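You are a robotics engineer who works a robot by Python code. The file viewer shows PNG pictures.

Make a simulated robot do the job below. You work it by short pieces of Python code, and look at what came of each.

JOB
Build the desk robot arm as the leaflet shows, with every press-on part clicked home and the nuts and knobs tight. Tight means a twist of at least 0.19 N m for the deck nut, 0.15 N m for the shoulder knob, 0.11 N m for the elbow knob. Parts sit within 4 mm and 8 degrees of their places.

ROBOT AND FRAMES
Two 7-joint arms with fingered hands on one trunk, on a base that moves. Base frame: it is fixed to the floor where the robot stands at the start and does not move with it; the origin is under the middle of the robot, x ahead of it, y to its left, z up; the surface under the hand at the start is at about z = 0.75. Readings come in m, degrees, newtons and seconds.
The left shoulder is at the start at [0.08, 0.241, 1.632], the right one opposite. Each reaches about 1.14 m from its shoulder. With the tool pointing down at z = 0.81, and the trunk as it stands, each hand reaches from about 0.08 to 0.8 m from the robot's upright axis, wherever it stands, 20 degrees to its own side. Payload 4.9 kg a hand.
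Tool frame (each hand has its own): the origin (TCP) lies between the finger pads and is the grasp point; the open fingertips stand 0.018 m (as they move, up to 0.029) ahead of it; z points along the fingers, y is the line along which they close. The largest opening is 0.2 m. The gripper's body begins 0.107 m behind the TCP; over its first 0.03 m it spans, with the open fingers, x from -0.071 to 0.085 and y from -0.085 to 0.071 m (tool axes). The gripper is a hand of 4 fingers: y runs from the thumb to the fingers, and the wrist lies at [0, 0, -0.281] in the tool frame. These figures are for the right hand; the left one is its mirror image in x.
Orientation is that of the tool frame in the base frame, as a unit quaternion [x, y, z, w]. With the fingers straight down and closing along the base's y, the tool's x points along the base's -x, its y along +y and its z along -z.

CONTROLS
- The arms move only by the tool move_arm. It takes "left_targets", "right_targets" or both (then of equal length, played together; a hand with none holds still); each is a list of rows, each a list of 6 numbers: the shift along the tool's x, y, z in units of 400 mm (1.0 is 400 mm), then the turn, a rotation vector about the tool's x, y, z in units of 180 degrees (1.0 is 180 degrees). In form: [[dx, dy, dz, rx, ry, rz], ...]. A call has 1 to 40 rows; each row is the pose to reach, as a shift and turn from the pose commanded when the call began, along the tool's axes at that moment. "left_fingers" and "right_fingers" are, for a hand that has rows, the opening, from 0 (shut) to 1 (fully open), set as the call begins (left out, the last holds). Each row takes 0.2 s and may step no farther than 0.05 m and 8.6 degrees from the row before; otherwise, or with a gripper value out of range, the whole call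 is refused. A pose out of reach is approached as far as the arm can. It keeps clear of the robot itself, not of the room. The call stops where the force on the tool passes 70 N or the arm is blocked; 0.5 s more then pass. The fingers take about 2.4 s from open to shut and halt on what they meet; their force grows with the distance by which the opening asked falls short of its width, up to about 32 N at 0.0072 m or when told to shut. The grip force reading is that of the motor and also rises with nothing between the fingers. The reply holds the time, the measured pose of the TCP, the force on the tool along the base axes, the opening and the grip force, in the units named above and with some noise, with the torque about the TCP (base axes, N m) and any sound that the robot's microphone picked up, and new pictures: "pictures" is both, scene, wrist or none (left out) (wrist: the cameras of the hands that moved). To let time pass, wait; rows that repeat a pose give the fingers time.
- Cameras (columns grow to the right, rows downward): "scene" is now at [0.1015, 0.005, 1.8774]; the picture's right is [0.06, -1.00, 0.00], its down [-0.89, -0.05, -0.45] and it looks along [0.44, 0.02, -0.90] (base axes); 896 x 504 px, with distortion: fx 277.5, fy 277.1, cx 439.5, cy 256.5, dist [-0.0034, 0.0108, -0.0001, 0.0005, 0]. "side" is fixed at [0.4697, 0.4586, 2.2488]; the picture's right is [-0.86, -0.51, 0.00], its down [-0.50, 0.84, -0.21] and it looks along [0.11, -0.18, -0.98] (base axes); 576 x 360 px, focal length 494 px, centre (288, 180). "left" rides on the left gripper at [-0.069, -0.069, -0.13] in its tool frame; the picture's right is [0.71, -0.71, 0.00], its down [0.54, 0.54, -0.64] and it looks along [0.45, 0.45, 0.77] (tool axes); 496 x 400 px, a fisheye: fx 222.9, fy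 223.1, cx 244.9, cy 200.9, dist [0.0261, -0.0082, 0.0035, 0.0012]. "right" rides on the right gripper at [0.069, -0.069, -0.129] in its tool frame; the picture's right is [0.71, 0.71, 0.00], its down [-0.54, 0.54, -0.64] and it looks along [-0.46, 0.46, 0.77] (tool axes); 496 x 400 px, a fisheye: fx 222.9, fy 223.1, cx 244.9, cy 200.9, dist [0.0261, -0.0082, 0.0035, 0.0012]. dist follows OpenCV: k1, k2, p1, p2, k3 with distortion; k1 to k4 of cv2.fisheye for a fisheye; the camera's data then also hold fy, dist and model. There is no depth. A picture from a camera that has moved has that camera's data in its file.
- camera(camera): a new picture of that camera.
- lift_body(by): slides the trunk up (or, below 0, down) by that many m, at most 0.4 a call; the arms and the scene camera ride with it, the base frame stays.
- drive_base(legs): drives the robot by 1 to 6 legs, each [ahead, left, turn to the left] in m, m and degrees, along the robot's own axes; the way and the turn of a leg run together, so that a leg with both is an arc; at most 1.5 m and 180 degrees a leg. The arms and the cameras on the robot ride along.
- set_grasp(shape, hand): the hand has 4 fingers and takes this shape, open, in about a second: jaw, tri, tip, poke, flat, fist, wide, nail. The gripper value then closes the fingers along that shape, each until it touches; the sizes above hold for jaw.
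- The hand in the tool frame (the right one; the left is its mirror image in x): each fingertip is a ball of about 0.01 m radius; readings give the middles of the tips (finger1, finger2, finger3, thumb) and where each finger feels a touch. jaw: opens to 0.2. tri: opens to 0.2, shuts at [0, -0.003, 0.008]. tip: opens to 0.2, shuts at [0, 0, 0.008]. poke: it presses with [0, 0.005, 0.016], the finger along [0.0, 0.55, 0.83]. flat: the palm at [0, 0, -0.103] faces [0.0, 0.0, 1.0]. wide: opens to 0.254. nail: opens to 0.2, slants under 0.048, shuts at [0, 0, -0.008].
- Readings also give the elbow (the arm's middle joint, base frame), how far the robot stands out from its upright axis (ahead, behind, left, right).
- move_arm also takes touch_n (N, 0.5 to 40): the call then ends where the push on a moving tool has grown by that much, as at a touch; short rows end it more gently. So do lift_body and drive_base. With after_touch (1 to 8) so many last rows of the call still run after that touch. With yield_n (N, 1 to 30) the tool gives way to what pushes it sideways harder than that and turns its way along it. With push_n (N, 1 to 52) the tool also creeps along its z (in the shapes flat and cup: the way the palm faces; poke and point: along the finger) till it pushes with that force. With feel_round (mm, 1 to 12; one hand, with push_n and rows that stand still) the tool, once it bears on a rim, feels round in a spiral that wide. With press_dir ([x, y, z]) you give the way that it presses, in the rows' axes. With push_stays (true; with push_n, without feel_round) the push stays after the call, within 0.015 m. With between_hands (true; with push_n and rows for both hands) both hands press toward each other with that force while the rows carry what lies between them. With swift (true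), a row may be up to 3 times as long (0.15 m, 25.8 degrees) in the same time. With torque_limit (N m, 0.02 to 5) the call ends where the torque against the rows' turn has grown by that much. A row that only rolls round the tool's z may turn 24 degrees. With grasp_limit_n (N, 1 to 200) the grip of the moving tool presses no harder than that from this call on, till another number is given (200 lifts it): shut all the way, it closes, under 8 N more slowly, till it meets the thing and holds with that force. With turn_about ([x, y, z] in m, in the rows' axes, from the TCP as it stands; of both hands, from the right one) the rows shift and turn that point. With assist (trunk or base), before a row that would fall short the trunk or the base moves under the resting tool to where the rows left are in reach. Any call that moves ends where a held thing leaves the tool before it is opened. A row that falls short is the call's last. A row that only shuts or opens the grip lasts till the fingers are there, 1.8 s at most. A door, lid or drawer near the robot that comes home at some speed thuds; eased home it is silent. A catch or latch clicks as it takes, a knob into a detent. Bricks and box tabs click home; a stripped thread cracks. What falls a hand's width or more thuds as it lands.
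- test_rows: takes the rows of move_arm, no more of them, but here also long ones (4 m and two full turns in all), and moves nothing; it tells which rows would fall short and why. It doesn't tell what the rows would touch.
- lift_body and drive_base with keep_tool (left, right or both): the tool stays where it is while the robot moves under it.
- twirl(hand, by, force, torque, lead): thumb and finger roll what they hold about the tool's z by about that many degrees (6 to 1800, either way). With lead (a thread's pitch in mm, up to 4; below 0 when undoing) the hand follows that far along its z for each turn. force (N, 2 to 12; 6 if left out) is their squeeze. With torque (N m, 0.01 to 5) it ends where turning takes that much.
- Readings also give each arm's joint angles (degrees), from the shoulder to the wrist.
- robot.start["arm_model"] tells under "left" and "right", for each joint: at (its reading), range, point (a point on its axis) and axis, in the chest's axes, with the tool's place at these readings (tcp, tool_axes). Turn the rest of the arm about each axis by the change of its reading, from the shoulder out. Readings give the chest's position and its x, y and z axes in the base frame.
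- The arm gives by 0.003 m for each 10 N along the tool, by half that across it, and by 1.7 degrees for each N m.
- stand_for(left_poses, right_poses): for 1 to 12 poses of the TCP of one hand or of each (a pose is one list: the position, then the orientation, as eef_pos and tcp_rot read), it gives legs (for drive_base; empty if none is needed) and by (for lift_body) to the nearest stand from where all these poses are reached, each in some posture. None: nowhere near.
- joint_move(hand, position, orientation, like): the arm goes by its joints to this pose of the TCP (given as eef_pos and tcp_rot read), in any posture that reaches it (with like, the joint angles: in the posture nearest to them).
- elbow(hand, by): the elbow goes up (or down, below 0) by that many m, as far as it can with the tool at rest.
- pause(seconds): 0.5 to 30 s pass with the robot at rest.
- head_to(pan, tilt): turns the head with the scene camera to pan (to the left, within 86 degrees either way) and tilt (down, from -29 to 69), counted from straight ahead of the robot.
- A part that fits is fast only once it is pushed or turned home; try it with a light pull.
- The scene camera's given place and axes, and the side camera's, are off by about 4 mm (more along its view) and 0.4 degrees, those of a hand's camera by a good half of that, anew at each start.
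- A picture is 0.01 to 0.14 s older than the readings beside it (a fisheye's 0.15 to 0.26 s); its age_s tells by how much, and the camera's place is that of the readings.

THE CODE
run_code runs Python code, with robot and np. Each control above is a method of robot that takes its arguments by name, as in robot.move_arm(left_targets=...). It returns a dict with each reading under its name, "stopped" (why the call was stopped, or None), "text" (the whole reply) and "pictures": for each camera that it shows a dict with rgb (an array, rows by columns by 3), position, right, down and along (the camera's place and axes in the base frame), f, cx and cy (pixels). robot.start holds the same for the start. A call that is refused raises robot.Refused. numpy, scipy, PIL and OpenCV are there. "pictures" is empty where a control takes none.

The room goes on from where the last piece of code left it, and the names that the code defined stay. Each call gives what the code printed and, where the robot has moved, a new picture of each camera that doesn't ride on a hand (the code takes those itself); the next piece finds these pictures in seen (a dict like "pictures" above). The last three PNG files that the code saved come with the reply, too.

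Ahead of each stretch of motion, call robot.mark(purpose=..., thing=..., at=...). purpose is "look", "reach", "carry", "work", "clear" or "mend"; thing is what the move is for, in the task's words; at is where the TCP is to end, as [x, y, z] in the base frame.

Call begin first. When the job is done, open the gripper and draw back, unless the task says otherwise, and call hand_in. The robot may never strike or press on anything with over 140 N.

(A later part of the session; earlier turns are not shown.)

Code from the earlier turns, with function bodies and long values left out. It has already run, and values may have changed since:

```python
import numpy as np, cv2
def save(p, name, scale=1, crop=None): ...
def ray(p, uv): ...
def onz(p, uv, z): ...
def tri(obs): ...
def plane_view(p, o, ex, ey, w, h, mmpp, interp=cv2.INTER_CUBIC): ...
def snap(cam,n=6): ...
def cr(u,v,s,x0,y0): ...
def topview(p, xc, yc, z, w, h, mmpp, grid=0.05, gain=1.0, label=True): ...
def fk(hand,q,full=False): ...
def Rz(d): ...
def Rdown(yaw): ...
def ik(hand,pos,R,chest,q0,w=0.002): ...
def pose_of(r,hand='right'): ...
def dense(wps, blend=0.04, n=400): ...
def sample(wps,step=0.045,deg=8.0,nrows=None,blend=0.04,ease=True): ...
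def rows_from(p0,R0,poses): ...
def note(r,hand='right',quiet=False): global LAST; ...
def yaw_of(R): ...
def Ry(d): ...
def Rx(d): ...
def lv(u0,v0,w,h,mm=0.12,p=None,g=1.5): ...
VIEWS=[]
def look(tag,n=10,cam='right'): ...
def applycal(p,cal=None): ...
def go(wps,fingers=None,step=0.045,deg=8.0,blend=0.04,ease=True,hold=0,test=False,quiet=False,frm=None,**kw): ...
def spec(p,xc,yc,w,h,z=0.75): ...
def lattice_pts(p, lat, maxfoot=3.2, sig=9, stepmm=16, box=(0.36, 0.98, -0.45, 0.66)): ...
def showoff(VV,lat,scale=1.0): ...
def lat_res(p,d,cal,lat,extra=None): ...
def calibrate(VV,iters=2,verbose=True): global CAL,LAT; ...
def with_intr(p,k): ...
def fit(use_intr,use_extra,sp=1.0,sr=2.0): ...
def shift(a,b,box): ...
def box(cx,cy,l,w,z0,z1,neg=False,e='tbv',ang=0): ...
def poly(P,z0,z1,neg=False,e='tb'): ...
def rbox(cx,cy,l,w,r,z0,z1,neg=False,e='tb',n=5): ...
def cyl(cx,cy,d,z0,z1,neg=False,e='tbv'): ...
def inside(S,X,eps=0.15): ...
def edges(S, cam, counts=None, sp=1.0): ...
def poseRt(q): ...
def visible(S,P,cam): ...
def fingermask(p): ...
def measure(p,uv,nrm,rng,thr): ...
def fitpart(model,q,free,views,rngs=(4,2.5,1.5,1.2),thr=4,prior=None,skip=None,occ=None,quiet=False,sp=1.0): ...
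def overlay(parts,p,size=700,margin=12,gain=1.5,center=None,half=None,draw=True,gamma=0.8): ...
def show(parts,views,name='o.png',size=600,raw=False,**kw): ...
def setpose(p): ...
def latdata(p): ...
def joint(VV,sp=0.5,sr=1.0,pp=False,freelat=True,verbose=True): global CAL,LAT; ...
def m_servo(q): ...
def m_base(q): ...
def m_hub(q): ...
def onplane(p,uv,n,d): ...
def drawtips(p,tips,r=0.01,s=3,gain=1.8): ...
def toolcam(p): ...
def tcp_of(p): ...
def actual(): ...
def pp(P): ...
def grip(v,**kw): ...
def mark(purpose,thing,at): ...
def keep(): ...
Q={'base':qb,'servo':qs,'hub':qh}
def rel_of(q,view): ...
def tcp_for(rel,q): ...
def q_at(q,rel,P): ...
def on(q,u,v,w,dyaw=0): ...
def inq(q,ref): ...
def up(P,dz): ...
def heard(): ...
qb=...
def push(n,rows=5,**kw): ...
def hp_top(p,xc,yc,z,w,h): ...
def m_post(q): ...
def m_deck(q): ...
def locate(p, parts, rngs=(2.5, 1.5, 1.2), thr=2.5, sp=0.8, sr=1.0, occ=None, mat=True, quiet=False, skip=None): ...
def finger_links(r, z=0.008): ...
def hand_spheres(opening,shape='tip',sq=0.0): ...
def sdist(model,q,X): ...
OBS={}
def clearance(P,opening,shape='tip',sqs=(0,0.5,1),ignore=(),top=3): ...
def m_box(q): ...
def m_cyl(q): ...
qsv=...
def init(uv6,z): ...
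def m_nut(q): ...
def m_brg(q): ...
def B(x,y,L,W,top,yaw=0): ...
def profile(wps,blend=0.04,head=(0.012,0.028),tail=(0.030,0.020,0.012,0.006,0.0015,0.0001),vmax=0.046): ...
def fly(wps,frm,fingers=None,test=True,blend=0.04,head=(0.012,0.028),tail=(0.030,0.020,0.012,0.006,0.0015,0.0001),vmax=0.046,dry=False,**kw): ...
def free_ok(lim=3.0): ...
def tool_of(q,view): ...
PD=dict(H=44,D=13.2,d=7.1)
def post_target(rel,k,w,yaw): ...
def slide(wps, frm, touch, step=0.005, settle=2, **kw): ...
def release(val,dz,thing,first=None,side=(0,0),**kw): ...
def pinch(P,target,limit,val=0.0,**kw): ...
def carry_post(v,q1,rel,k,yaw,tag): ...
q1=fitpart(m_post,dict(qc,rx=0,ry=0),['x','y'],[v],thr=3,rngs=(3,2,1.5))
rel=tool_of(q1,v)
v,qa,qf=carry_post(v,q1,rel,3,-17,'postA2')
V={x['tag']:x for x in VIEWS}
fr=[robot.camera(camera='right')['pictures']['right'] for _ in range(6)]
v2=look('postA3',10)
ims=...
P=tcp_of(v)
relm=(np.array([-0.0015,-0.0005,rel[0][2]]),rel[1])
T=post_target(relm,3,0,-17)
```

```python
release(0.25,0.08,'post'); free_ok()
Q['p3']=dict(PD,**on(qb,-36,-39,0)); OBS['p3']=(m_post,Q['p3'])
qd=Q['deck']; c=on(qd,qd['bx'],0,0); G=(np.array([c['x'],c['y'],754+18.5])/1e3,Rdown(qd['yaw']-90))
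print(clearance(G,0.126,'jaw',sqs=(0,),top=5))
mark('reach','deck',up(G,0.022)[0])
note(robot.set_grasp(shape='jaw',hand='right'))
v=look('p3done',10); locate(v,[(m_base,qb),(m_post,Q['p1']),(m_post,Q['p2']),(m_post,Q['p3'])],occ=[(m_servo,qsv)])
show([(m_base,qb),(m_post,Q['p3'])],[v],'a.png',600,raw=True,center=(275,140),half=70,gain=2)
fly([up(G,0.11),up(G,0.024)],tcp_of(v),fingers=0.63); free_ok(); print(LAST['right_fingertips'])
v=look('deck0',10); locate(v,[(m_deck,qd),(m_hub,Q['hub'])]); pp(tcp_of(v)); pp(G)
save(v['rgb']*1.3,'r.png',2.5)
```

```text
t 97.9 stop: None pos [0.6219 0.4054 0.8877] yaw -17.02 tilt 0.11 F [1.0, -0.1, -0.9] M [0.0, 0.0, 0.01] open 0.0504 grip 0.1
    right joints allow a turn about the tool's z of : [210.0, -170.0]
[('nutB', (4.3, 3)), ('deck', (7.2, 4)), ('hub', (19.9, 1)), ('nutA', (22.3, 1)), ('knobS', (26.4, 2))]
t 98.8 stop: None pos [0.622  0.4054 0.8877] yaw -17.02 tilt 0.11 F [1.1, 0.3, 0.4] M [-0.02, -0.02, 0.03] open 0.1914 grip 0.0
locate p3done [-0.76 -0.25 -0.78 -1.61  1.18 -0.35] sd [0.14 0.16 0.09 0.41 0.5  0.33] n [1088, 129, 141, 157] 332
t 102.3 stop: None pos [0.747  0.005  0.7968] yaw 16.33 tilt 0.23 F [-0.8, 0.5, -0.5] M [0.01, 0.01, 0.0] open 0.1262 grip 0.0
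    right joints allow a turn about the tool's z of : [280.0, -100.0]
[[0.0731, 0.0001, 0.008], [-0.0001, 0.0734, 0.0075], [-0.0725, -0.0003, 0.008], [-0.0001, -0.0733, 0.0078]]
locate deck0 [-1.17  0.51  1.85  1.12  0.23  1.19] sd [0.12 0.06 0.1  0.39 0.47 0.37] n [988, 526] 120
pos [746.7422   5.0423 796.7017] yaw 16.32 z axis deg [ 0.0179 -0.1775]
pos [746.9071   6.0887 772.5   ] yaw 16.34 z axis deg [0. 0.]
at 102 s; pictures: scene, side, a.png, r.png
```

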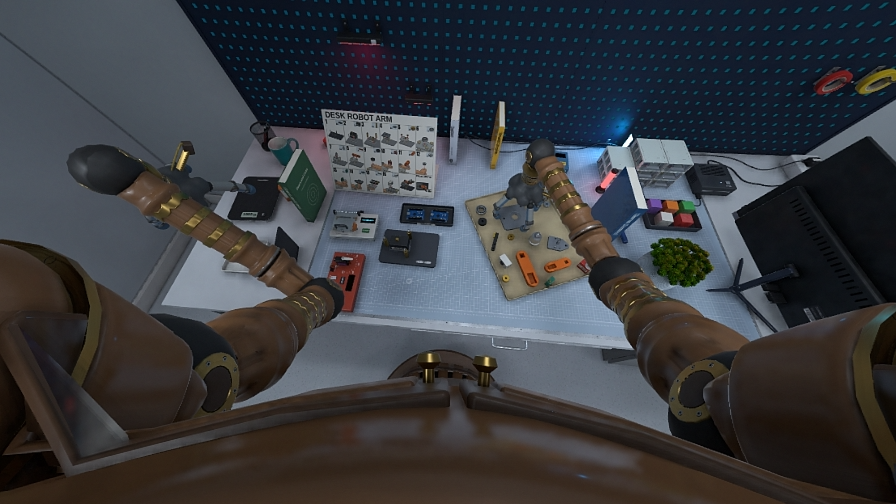

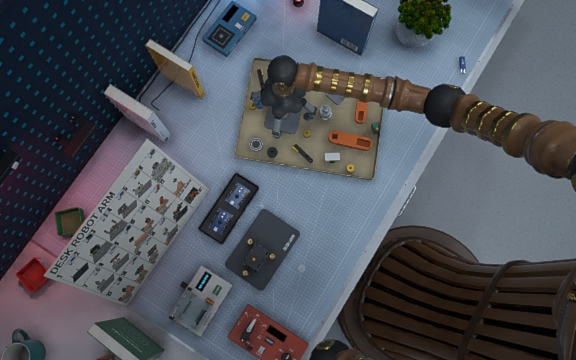

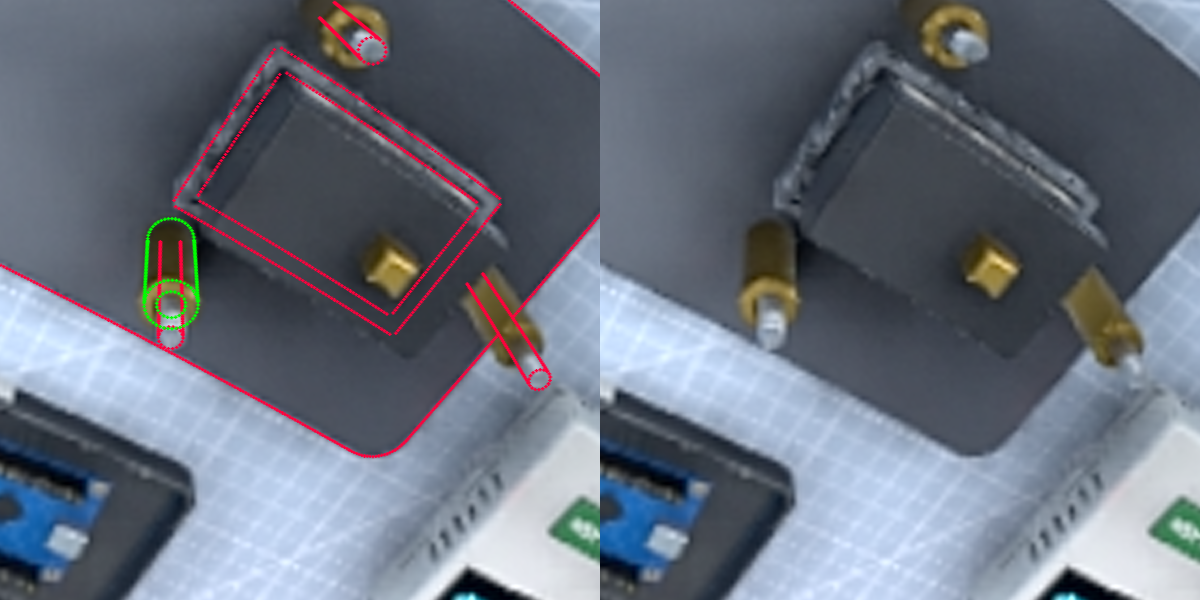

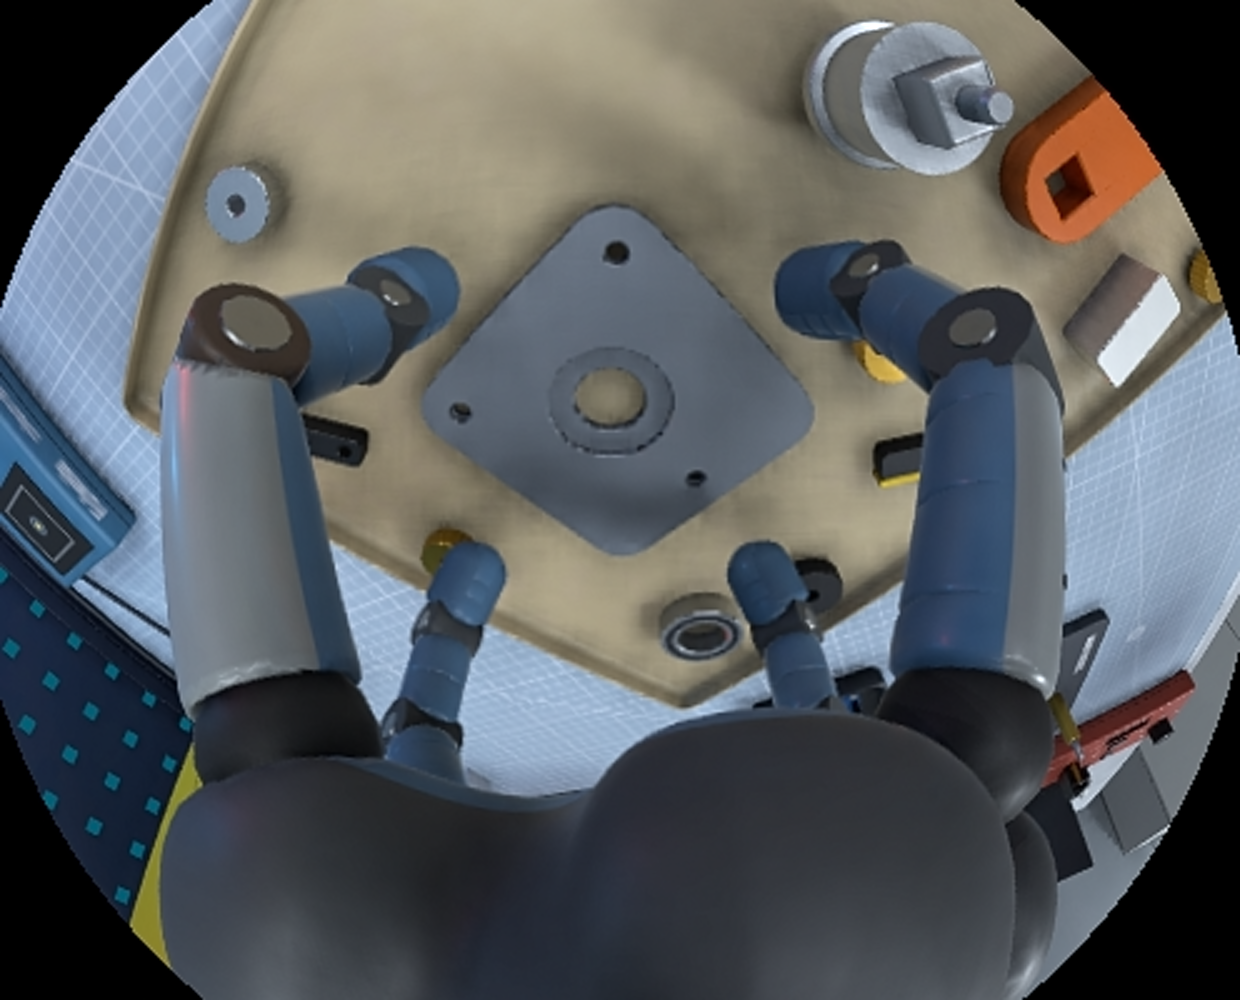

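```python
V={x['tag']:x for x in VIEWS}
qd=fitpart(m_deck,qd,['x','y','z','yaw','bx','L','W','r','T','D','rd','d','hd'],[V[k] for k in('servo0s','servo1','servo_g3','postA0','postB0','deck0')],thr=3,rngs=(1.5,1.2))
qd.update(s1=46,s2=-36,s3=39); Q['deck']=qd
c=on(qd,qd['bx'],0,0); G=(np.array([c['x'],c['y'],754+18.5])/1e3,Rdown(qd['yaw']-90))
mark('reach','deck',G[0])
slide([up(G,0.018),up(G,-0.003)],tcp_of(v),2.5,step=0.004,settle=1); pp(actual()); print(LAST['right_fingertips'])
```

```text
x=748.10(0.01) y=2.00(0.02) z=754.41(0.05) yaw=106.44(0.02) bx=4.35(0.03) L=110.95(0.04) W=105.94(0.03) r=14.51(0.09) T=7.35(0.05) D=43.82(0.04) rd=3.23(0.05) d=25.00(0.05) hd=7.30(0.06) | n [982, 952, 787, 674, 717, 1019] mad px 0.16
t 104.8 stop: stopped in row 9 (right hand): the force on the tool changed by as much as was asked; the commanded pose now lies on the row's line, as far along as the tool got pos [0.7487 0.0054 0.7724] yaw 16.33 tilt 0.23 F [-0.1, -0.6, 0.0] M [-0.01, 0.03, -0.02] open 0.1265 grip 0.1
    right joints allow a turn about the tool's z of : [280.0, -100.0]
    stopped in row 9 (right hand) : the force on the tool changed by as much as was asked; the commanded pose now lies on the row's line, as far along as the tool got
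pos [746.9836   7.0333 772.5695] yaw 16.37 z axis deg [-0.0514  0.2065]
[[0.0731, 0.0001, 0.008], [-0.0001, 0.0734, 0.0075], [-0.0727, 0.0007, 0.0079], [-0.0001, -0.0733, 0.0078]]
at 105 s; pictures: scene, side
```

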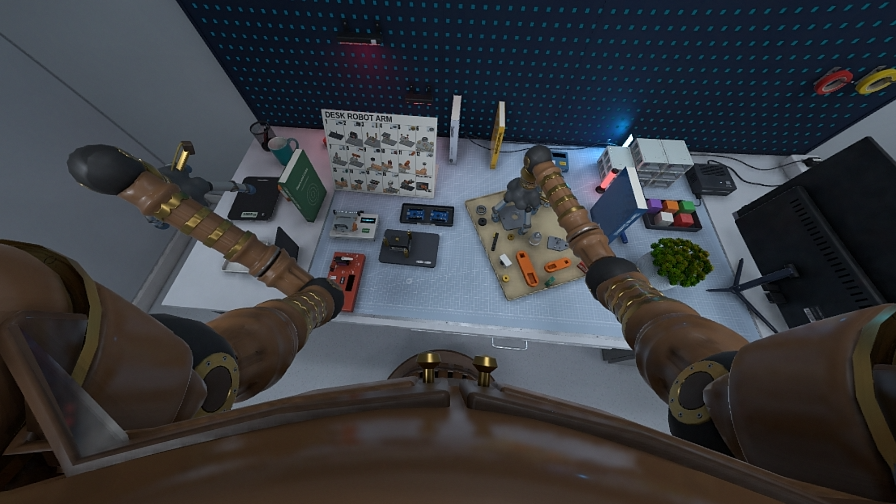

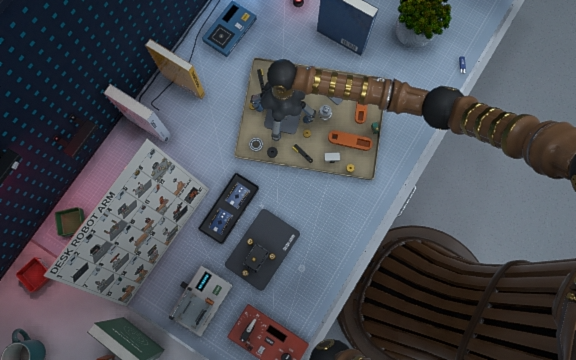

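```python
grip(0,grasp_limit_n=18)
v=look('deck1',10); locate(v,[(m_hub,Q['hub']),(m_nut,Q['knobE'])]); pp(tcp_of(v))
q1=fitpart(m_deck,dict(qd,rx=0,ry=0),['x','y','yaw'],[v],thr=3,rngs=(3,2,1.5,1.2)); rel=tool_of(q1,v)
q1b=fitpart(m_deck,q1,['x','y','z','yaw','rx','ry'],[v],thr=3,rngs=(1.5,1.2))
show([(m_deck,q1)],[v],'a.png',750,raw=True,margin=25)
```

```text
t 106.2 stop: None pos [0.7489 0.0052 0.7758] yaw 16.33 tilt 0.26 F [-1.3, -1.4, 11.9] M [0.17, 0.01, -0.01] open 0.0996 grip 7.1
    left_mean force : [-0.05, 0.1, 0.07]
    right_mean force : [-0.13, -0.2, 0.82]
    right_touch : [[0.0537, -0.0005, 0.0144], [0.0001, 0.057, 0.0137], [-0.0514, 0.0, 0.0148], [-0.0001, -0.054, 0.014]]
    right joints allow a turn about the tool's z of : [280.0, -100.0]
   tips [[0.0582, 0.0009, 0.0076], [-0.0001, 0.0598, 0.0069], [-0.0546, 0.0005, 0.0068], [0.0001, -0.0587, 0.0083]]
locate deck1 [ 0.52 -0.29 -1.78 -0.1  -0.53 -0.1 ] sd [0.16 0.12 0.19 0.9  0.74 0.78] n [466, 122] 61
pos [749.5112   5.9361 775.6733] yaw 16.26 z axis deg [0.1006 0.3538]
x=749.84(0.03) y=2.99(0.03) yaw=105.77(0.06) | n [871] mad px 0.43
in hand mm [ 0.5809 -3.0355 21.241 ] axis [-0.1957  0.3114] yaw rel 89.51
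x=749.49(0.03) y=1.87(0.04) z=756.38(0.08) yaw=106.26(0.04) rx=-0.00(0.07) ry=-0.25(0.07) | n [888] mad px 0.19
at 106 s; pictures: scene, side, a.png
```

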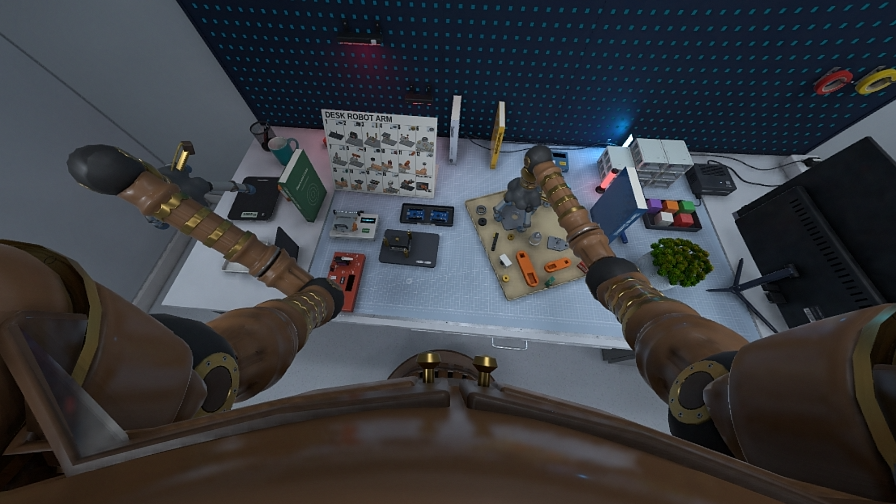

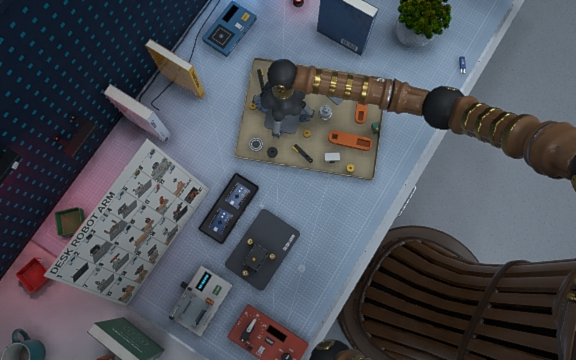

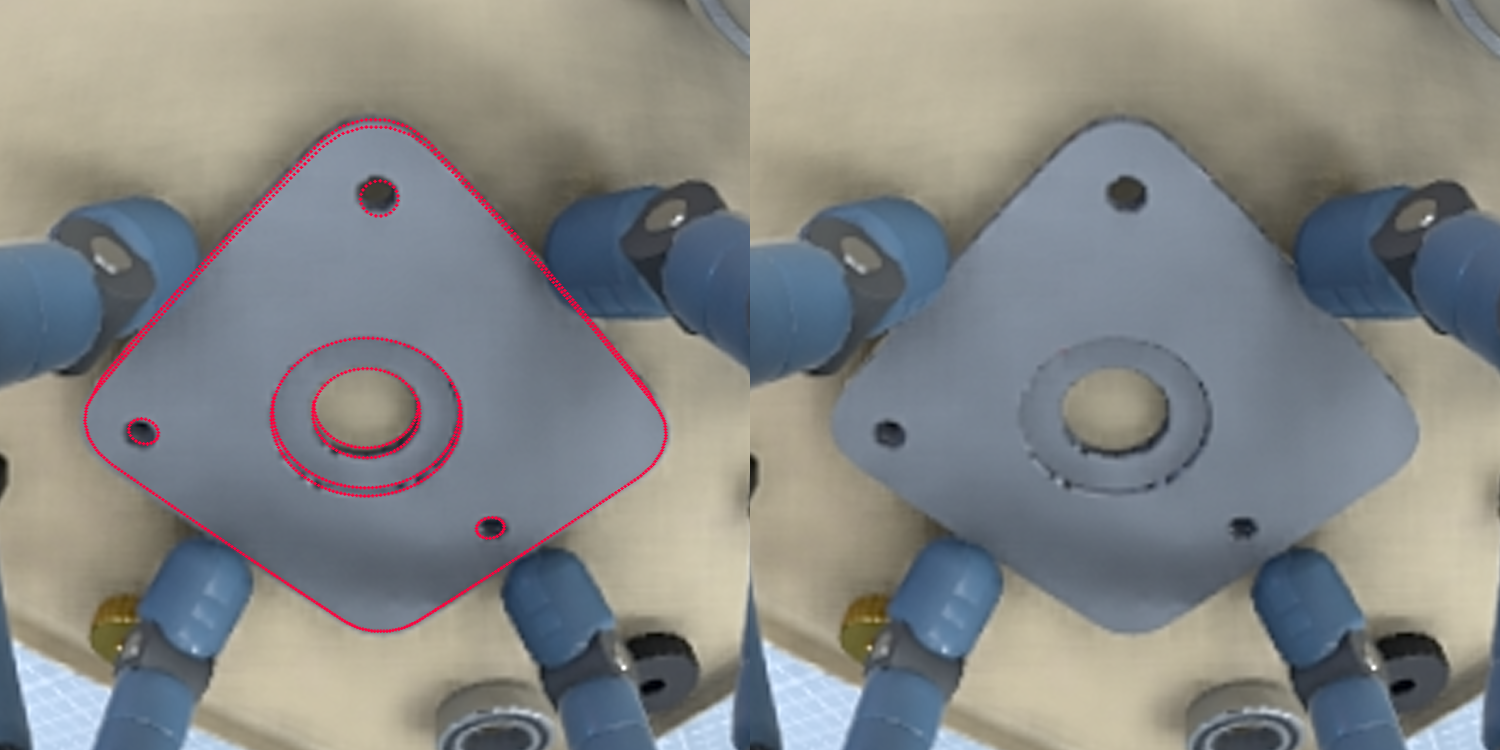

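```python
mark('mend','deck',G[0])
grip(0.6); pp(actual())
push(6,4); print(LAST['right_fingertips'])
r=grip(0,grasp_limit_n=6,push_n=6); pp(actual())
```

```text
t 107.9 stop: None pos [0.7491 0.006  0.7767] yaw 16.33 tilt 0.36 F [0.0, 0.7, -0.4] M [-0.02, 0.02, 0.02] open 0.1206 grip 0.1
    left_mean force : [-0.02, 0.23, -0.08]
    right_mean force : [-0.29, -0.24, 1.54]
    right joints allow a turn about the tool's z of : [280.0, -100.0]
   tips [[0.0702, 0.0001, 0.0077], [0.0004, 0.07, 0.0072], [-0.0702, 0.0009, 0.0086], [0.0002, -0.07, 0.0075]]
pos [749.206    6.0854 777.4206] yaw 16.27 z axis deg [-0.0191  0.3549]
t 108.9 stop: None pos [0.7492 0.0064 0.7719] yaw 16.33 tilt 0.11 F [-0.8, -0.1, 5.5] M [-0.02, 0.14, -0.02] open 0.1203 grip 0.1
    left_mean force : [0.34, 0.06, -0.02]
    right_mean force : [-0.29, 0.05, 2.78]
    right_touch : [[0.0709, -0.002, 0.0191], None, [-0.0715, -0.0026, 0.019], None]
    right joints allow a turn about the tool's z of : [280.0, -100.0]
[]
pos [749.1265   7.0121 771.7311] yaw 16.32 z axis deg [-0.1494  0.1681]
[[0.0702, 0.0001, 0.0077], [0.0004, 0.07, 0.0072], [-0.0702, 0.0009, 0.0086], [0.0002, -0.07, 0.0075]]
t 110.2 stop: None pos [0.7493 0.0065 0.7719] yaw 16.33 tilt 0.23 F [0.1, 0.2, 5.2] M [0.0, 0.06, 0.04] open 0.1062 grip 3.7
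    right_touch : [[0.0619, -0.0017, 0.0181], [0.0003, 0.061, 0.0165], [-0.0561, -0.002, 0.0167], None]
    right joints allow a turn about the tool's z of : [280.0, -100.0]
   tips [[0.0631, -0.0002, 0.0079], [-0.0008, 0.064, 0.0086], [-0.0594, 0.0002, 0.0077], [0.0006, -0.0641, 0.0082]]
pos [749.2652   7.0343 771.7581] yaw 16.38 z axis deg [-0.1395  0.2465]
at 110 s; pictures: scene, side
```

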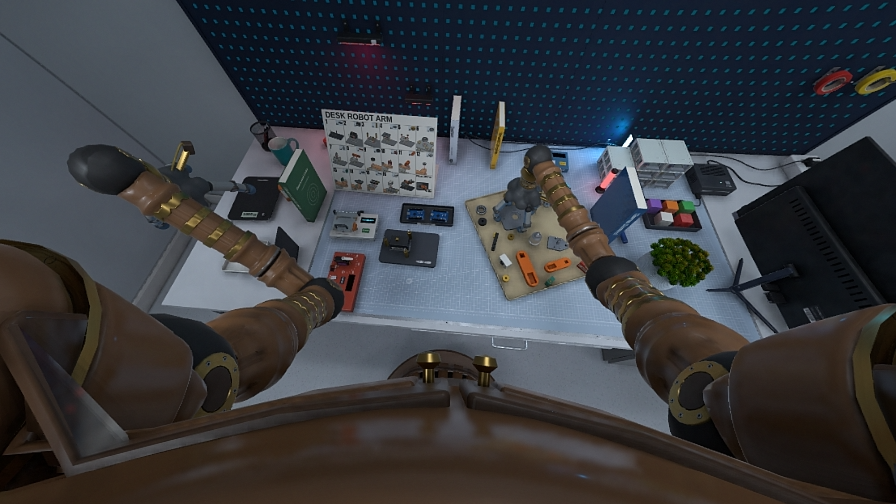

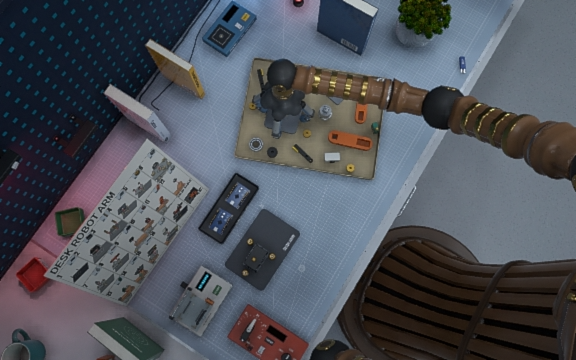

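```python
note(robot.pause(seconds=0.8)); print(LAST['right_fingertips'])
v=look('deck2',10); locate(v,[(m_hub,Q['hub']),(m_nut,Q['knobE'])]); pp(tcp_of(v))
q1=fitpart(m_deck,dict(qd,rx=0,ry=0),['x','y','z','yaw','rx','ry'],[v],thr=3,rngs=(3,2,1.5,1.2)); rel=tool_of(q1,v)
show([(m_deck,q1)],[v],'a.png',750,raw=True,margin=25)
```

```text
t 111.0 stop: None pos [0.7494 0.0066 0.7718] yaw 16.33 tilt 0.23 F [-0.3, 0.8, 6.0] M [0.06, 0.07, -0.01] open 0.1042 grip 5.3
    left_mean force : [0.14, 0.11, 0.18]
    right_mean force : [-0.6, 0.09, 5.96]
    right_touch : [[0.0566, -0.0009, 0.0124], [0.0005, 0.0556, 0.0111], [-0.0506, -0.0012, 0.0121], [-0.0006, -0.0551, 0.0113]]
[[0.0621, 0.0001, 0.0082], [0.0004, 0.0631, 0.0072], [-0.0571, 0.0004, 0.0081], [0.0009, -0.0616, 0.0084]]
locate deck2 [ 0.05 -0.66  0.89 -0.04  0.19  0.61] sd [0.08 0.05 0.08 0.41 0.25 0.3 ] n [426, 151] 148
pos [749.3563   6.5146 772.6275] yaw 16.35 z axis deg [-0.0992  0.2762]
x=748.49(0.03) y=1.51(0.04) z=754.10(0.09) yaw=106.28(0.04) rx=-0.07(0.07) ry=-0.11(0.07) | n [877] mad px 0.18
in hand mm [ 2.23   -4.6515 18.5046] axis [0.0985 0.3938] yaw rel 89.93
at 111 s; pictures: scene, side, a.png
```

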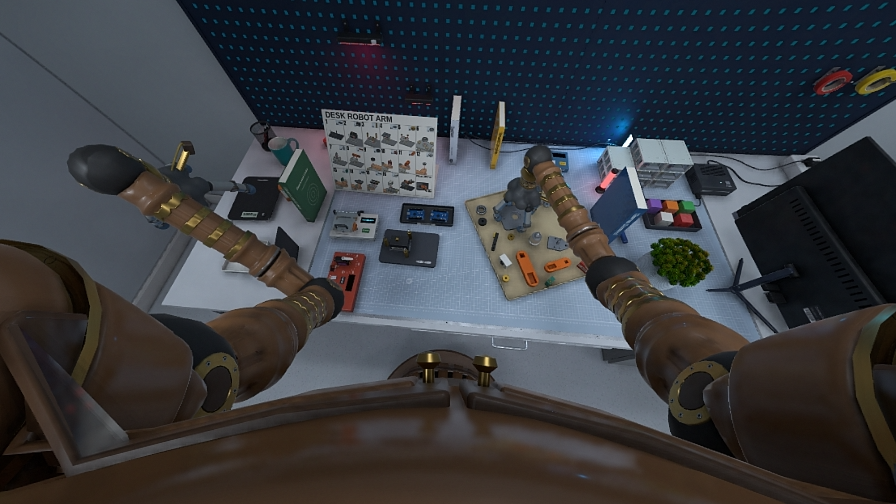

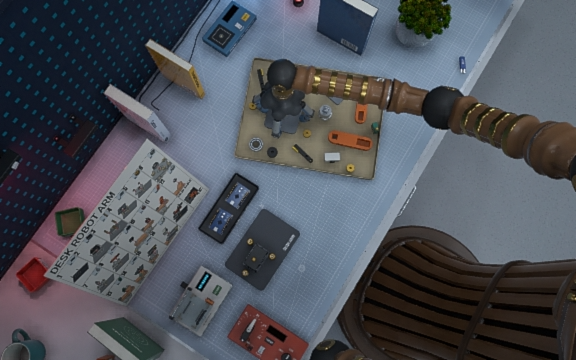

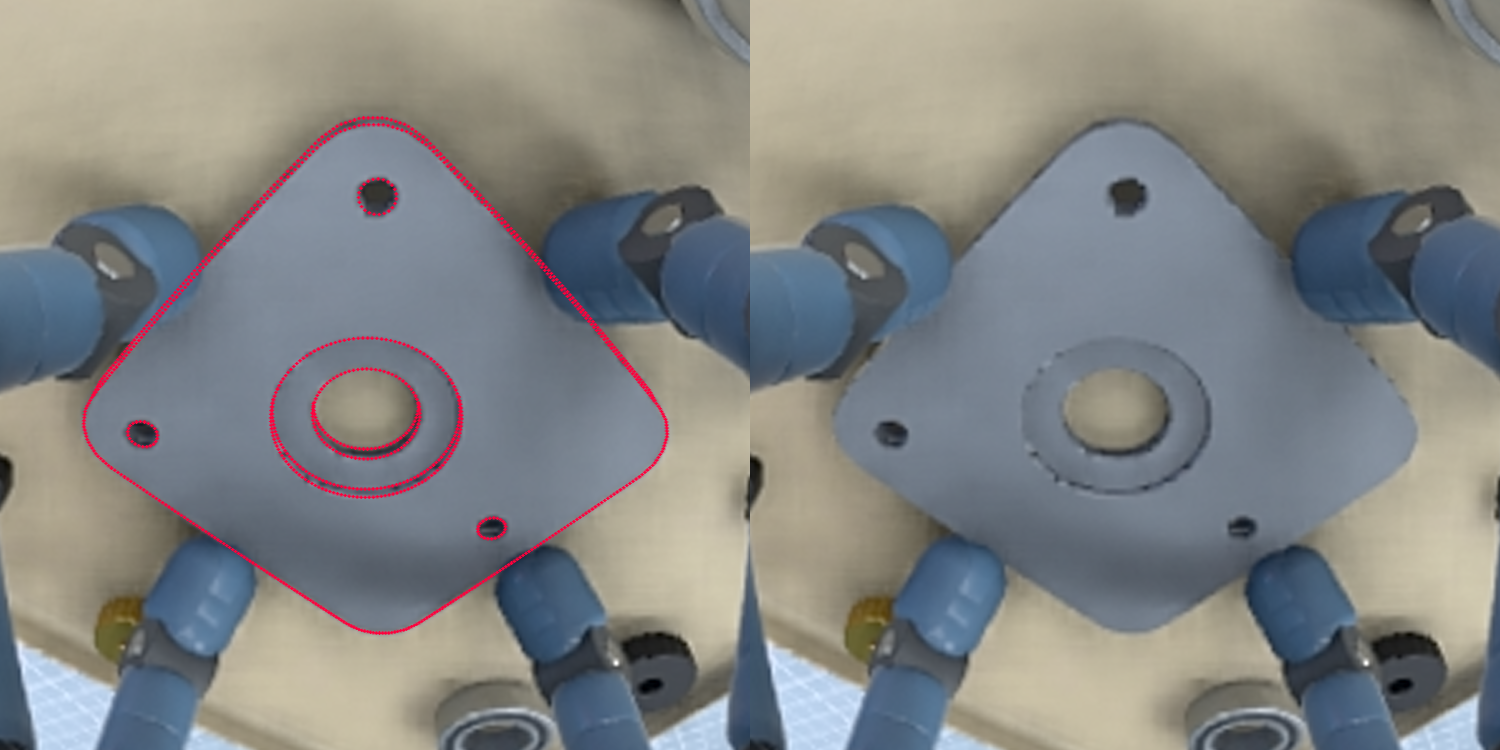

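```python
P=tcp_of(v); mark('carry','deck',P[0]+[0,0,0.02])
fly([up(P,0.022)],P,head=(0.003,0.005,0.006,0.006),tail=(0.004,0.001,0.0001),test=False); print(LAST['right_fingertips'])
v=look('deck3',10); locate(v,[(m_hub,Q['hub']),(m_nut,Q['knobE'])]); pp(tcp_of(v))
q1=fitpart(m_deck,q_at(q1,rel,tcp_of(v)),['x','y','z','yaw','rx','ry'],[v],thr=3,rngs=(4,3,2,1.5,1.2)); rel=tool_of(q1,v)
show([(m_deck,q1)],[v],'a.png',750,raw=True,margin=25)
```

```text
t 112.3 stop: stopped in row 5 (right hand): the held thing left the tool; the commanded pose is now the measured one pos [0.7477 0.0063 0.7828] yaw 16.33 tilt 0.36 F [-0.5, 0.6, 0.8] M [0.01, 0.0, 0.03] open 0.0804 grip 6.1
    right joints allow a turn about the tool's z of : [280.0, -100.0]
    stopped in row 5 (right hand) : the held thing left the tool; the commanded pose is now the measured one
Traceback (most recent call last):
  File "code68", line 3, in <module>
    fly([up(P,0.022)],P,head=(0.003,0.005,0.006,0.006),tail=(0.004,0.001,0.0001),test=False); print(LAST['right_fingertips'])
    ~~~^^^^^^^^^^^^^^^^^^^^^^^^^^^^^^^^^^^^^^^^^^^^^^^^^^^^^^^^^^^^^^^^^^^^^^^^^^^^^^^^^^^^^
RuntimeError: stopped: stopped in row 5 (right hand): the held thing left the tool; the commanded pose is now the measured one
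at 112 s; pictures: scene, side
```

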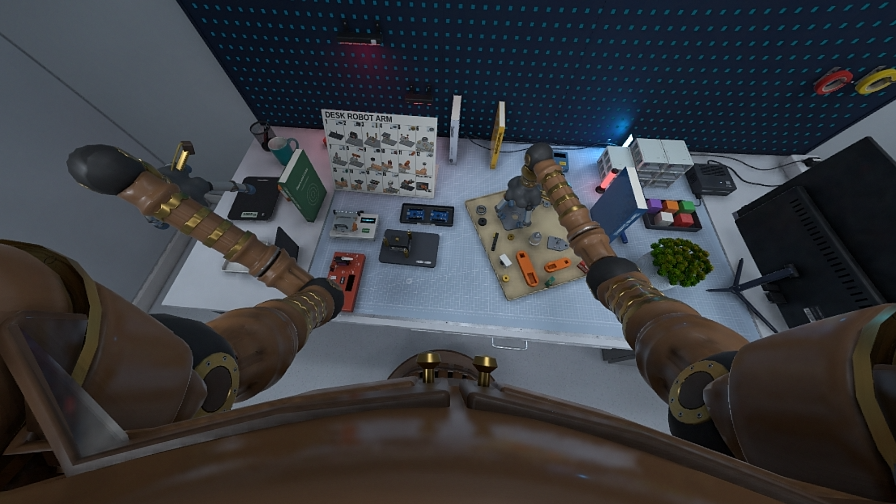

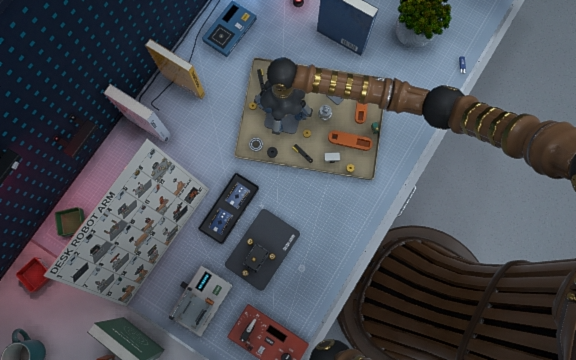

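```python
mark('mend','deck',G[0])
grip(0.61)
v=look('deck3',10); locate(v,[(m_hub,Q['hub']),(m_nut,Q['knobE'])]); pp(tcp_of(v))
q1=fitpart(m_deck,dict(qd,rx=0,ry=0),['x','y','yaw'],[v],thr=3,rngs=(5,3,2,1.5,1.2)); rel=tool_of(q1,v)
show([(m_deck,q1)],[v],'a.png',750,raw=True,margin=25)
V={x['tag']:x for x in VIEWS}
save(np.hstack([cv2.resize(V[k]['rgb'][195:265,150:230]*1.8,None,fx=9,fy=9,interpolation=cv2.INTER_CUBIC) for k in('deck2','deck1')]),'b.png')
```

```text
t 113.3 stop: None pos [0.7476 0.0059 0.7828] yaw 16.33 tilt 0.36 F [-0.1, -0.4, 0.6] M [0.01, 0.02, 0.05] open 0.1214 grip 0.0
    left_mean force : [0.0, -0.07, 0.24]
    right_mean force : [-0.1, -0.22, -0.18]
    right joints allow a turn about the tool's z of : [280.0, -100.0]
   tips [[0.0701, 0.0002, 0.0088], [0.0001, 0.0699, 0.0082], [-0.0701, -0.0002, 0.0073], [0.0002, -0.071, 0.0086]]
locate deck3 [-0.03 -0.35  0.57 -0.24  0.35 -0.42] sd [0.08 0.05 0.08 0.42 0.24 0.28] n [503, 153] 164
pos [749.0048   6.1688 781.6124] yaw 16.32 z axis deg [-0.0598  0.2616]
x=748.25(0.02) y=1.24(0.02) yaw=106.30(0.04) | n [1016] mad px 0.19
in hand mm [ 2.1131 -4.6421 27.1761] axis [-0.0161  0.2678] yaw rel 89.98
at 113 s; pictures: scene, side, a.png, b.png
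```

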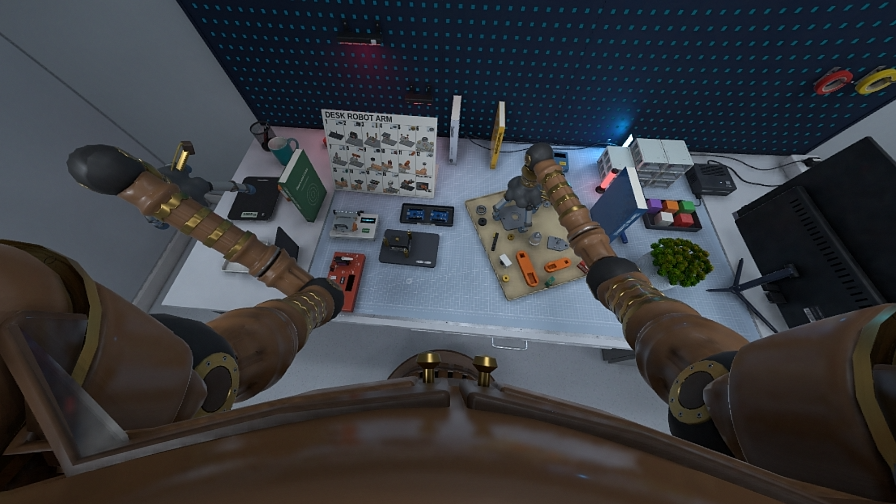

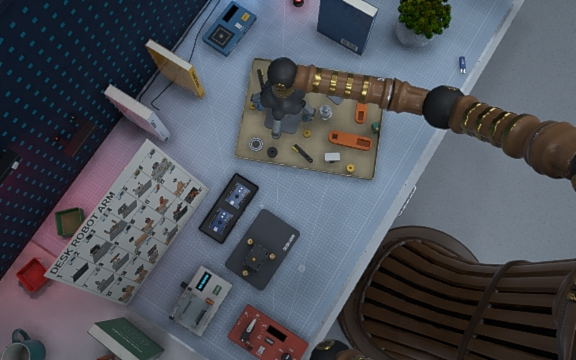

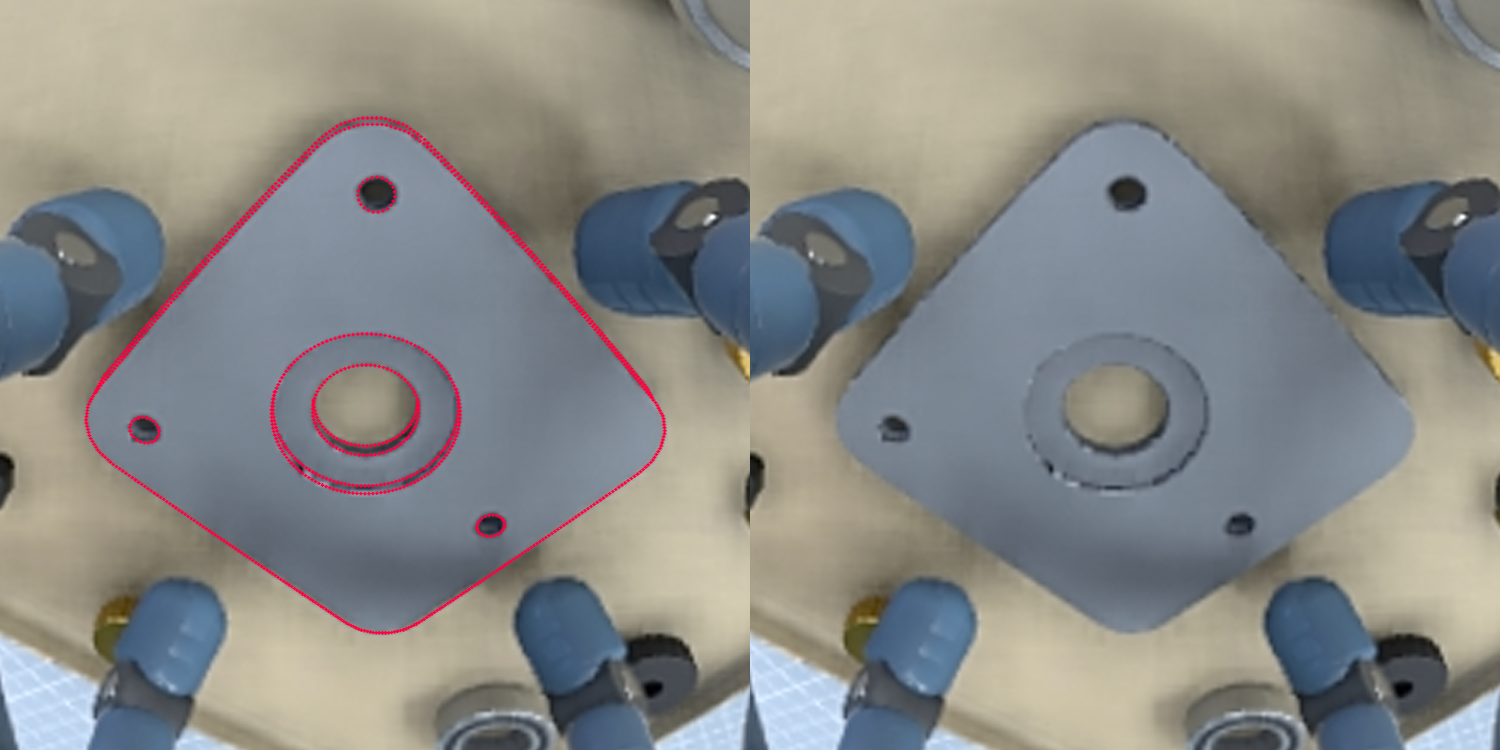

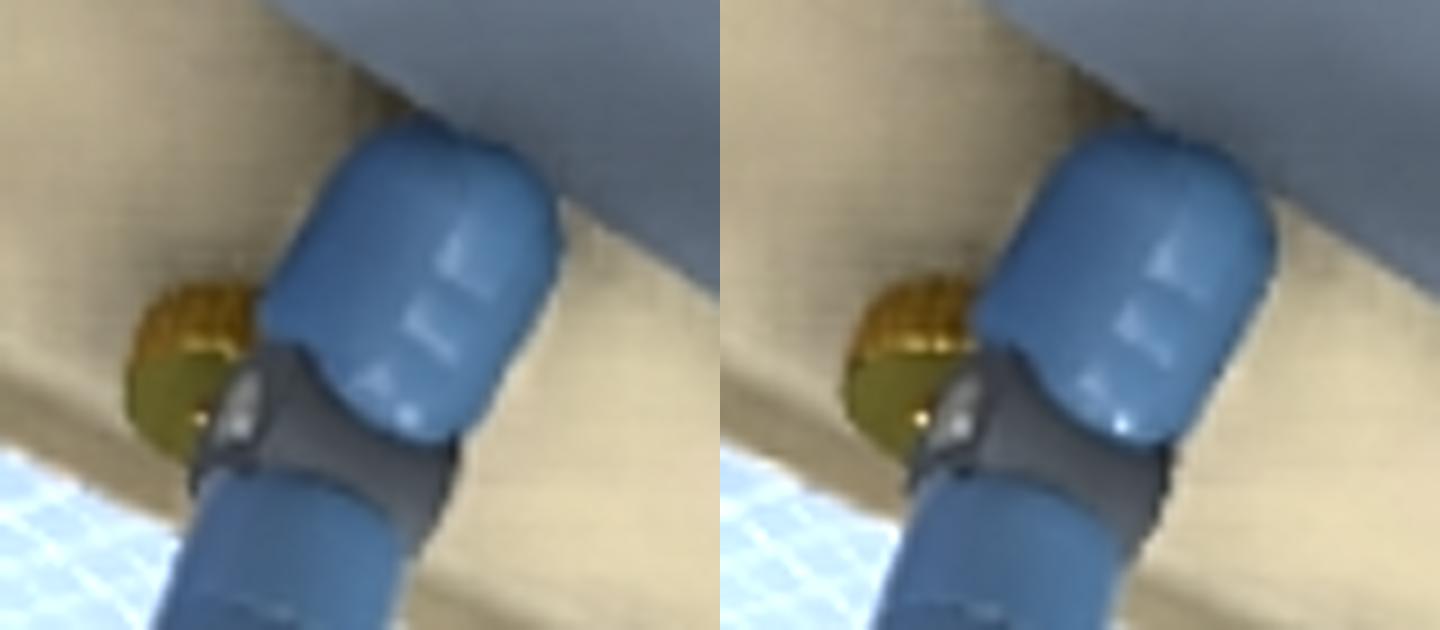

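```python
Q['deck']=qd=q1
c=on(qd,qd['bx'],0,0); G=(np.array([c['x'],c['y'],754+18.5])/1e3,Rdown(qd['yaw']-90))
P=tcp_of(v)
poses=[up(G,0.005),up(G,0.0005)]
note(robot.move_arm(right_targets=rows_from(*P,poses)))
push(10,3)
r=robot.move_arm(right_targets=[[0.]*6]*4,right_fingers=0.0,grasp_limit_n=6,push_n=10); note(r); print(r['right_fingertips'])
r=robot.move_arm(right_targets=[[0.]*6]*9,right_fingers=0.0,grasp_limit_n=24,push_n=16); note(r); print(r['right_fingertips']); pp(actual())
```

```text
t 114.1 stop: None pos [0.7473 0.0053 0.7736] yaw 16.33 tilt 0.23 F [0.1, 1.0, 0.1] M [-0.01, 0.02, 0.02] open 0.122 grip 0.1
    right joints allow a turn about the tool's z of : [280.0, -100.0]
t 115.2 stop: None pos [0.7484 0.0052 0.7731] yaw 16.33 tilt 0.23 F [-2.3, 0.2, 9.4] M [-0.07, 0.19, -0.01] open 0.122 grip 0.1
    left_mean force : [0.2, -0.06, 0.16]
    right_mean force : [-0.94, 0.04, 7.99]
    right_touch : [[0.0718, -0.0031, 0.0181], None, [-0.0715, -0.0027, 0.0187], None]
    right joints allow a turn about the tool's z of : [280.0, -100.0]
[]
pos [746.9804   6.6703 771.3552] yaw 16.39 z axis deg [-0.1285  0.3046]
t 116.9 stop: None pos [0.7486 0.0054 0.7729] yaw 16.33 tilt 0.26 F [-0.4, 0.5, 9.2] M [-0.02, 0.04, 0.01] open 0.1067 grip 0.2
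    left_mean force : [-0.1, 0.21, 0.09]
    right_mean force : [-0.43, 0.71, 10.32]
    right_touch : [[0.0617, -0.0023, 0.0183], [0.0004, 0.0568, 0.011], [-0.0582, -0.0012, 0.0178], [0.0036, -0.0634, 0.0159]]
    right joints allow a turn about the tool's z of : [280.0, -100.0]
[[0.0631, 0.0009, 0.0081], [-0.0006, 0.0651, 0.0082], [-0.06, -0.0001, 0.0075], [0.0006, -0.0642, 0.0077]]
t 118.9 stop: None pos [0.7486 0.0053 0.7729] yaw 16.33 tilt 0.26 F [-0.8, -1.0, 15.8] M [0.02, 0.13, -0.04] open 0.1037 grip 4.5
    left_mean force : [0.22, 0.02, 0.12]
    right_mean force : [-0.75, -0.33, 15.19]
    right_touch : [[0.0569, -0.0014, 0.0139], [-0.0002, 0.0564, 0.011], [-0.0523, -0.0012, 0.0125], [0.0001, -0.0538, 0.0108]]
    right joints allow a turn about the tool's z of : [280.0, -100.0]
[[0.0619, -0.0004, 0.0082], [-0.0005, 0.0621, 0.008], [-0.0584, 0.0001, 0.0078], [-0.0002, -0.0613, 0.0081]]
pos [748.5116   6.3907 772.6569] yaw 16.28 z axis deg [-0.0095  0.1756]
at 119 s; pictures: scene, side
```

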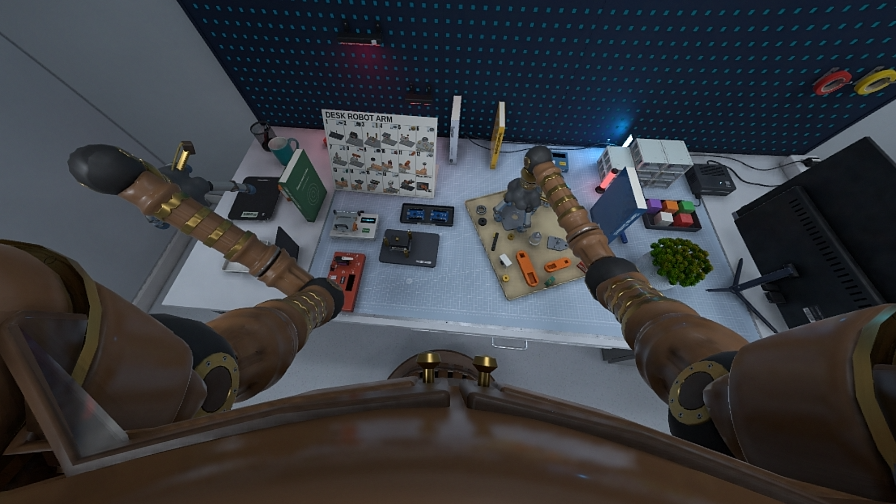

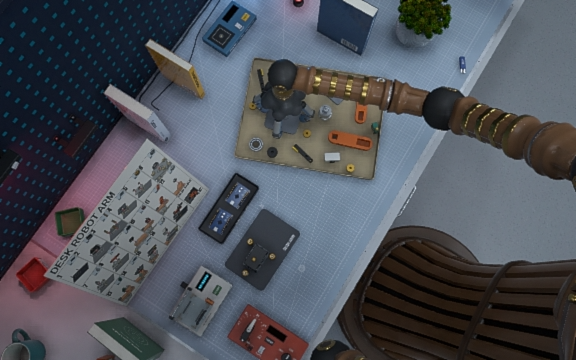

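```python
r=robot.move_arm(right_targets=[[0.]*6]*7,right_fingers=0.47,grasp_limit_n=200,push_n=16); note(r); print(r['right_fingertips']); pp(actual())
```

```text
t 120.5 stop: None pos [0.7486 0.0053 0.7729] yaw 16.33 tilt 0.26 F [-0.4, 0.3, 15.0] M [-0.01, 0.1, -0.04] open 0.1037 grip 4.9
    left_mean force : [0.1, -0.01, 0.19]
    right_mean force : [-1.27, -0.33, 16.22]
    right_touch : [[0.0565, -0.0015, 0.0146], [0.0003, 0.0565, 0.0108], [-0.0537, -0.0006, 0.0127], [-0.0004, -0.0535, 0.0108]]
    right joints allow a turn about the tool's z of : [280.0, -100.0]
[[0.0619, -0.0004, 0.0082], [-0.0005, 0.0621, 0.008], [-0.0584, 0.0001, 0.0078], [-0.0002, -0.0613, 0.0081]]
pos [748.6132   6.394  772.6597] yaw 16.28 z axis deg [-0.0095  0.1774]
at 121 s; pictures: scene, side
```

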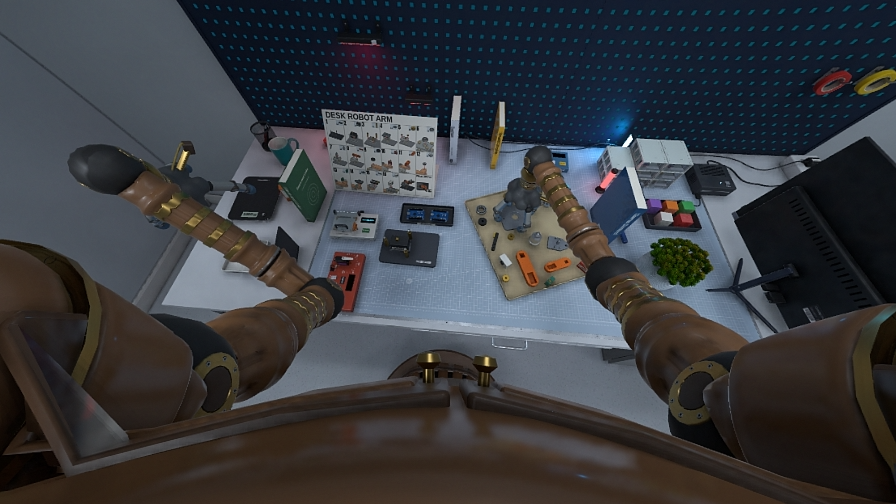

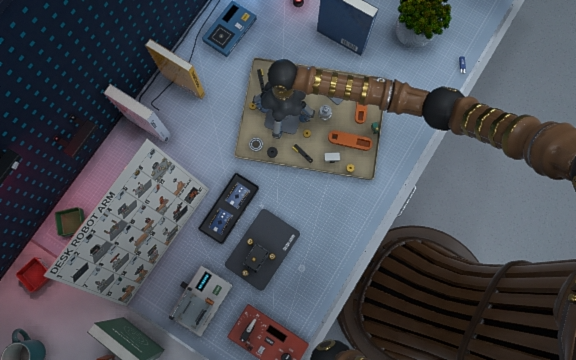

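```python
r=robot.move_arm(right_targets=[[0.]*6]*9,push_n=1); note(r); print(r['right_fingertips']); pp(actual())
```

```text
t 122.8 stop: None pos [0.7477 0.0056 0.7768] yaw 16.33 tilt 0.36 F [-0.5, 0.2, 5.4] M [0.01, -0.01, 0.0] open 0.0993 grip 5.3
    left_mean force : [0.04, -0.1, 0.08]
    right_mean force : [-0.04, -0.31, 4.41]
    right_touch : [[0.0539, 0.0, 0.0155], [0.0, 0.0562, 0.0153], [-0.0529, -0.0002, 0.0151], [-0.0001, -0.0547, 0.0155]]
    right joints allow a turn about the tool's z of : [280.0, -100.0]
[[0.0581, -0.0005, 0.0066], [0.0008, 0.0595, 0.0077], [-0.0547, -0.0001, 0.007], [0.0, -0.0594, 0.0082]]
pos [748.1919   6.8126 776.2723] yaw 16.34 z axis deg [0.1129 0.2511]
at 123 s; pictures: scene, side
```

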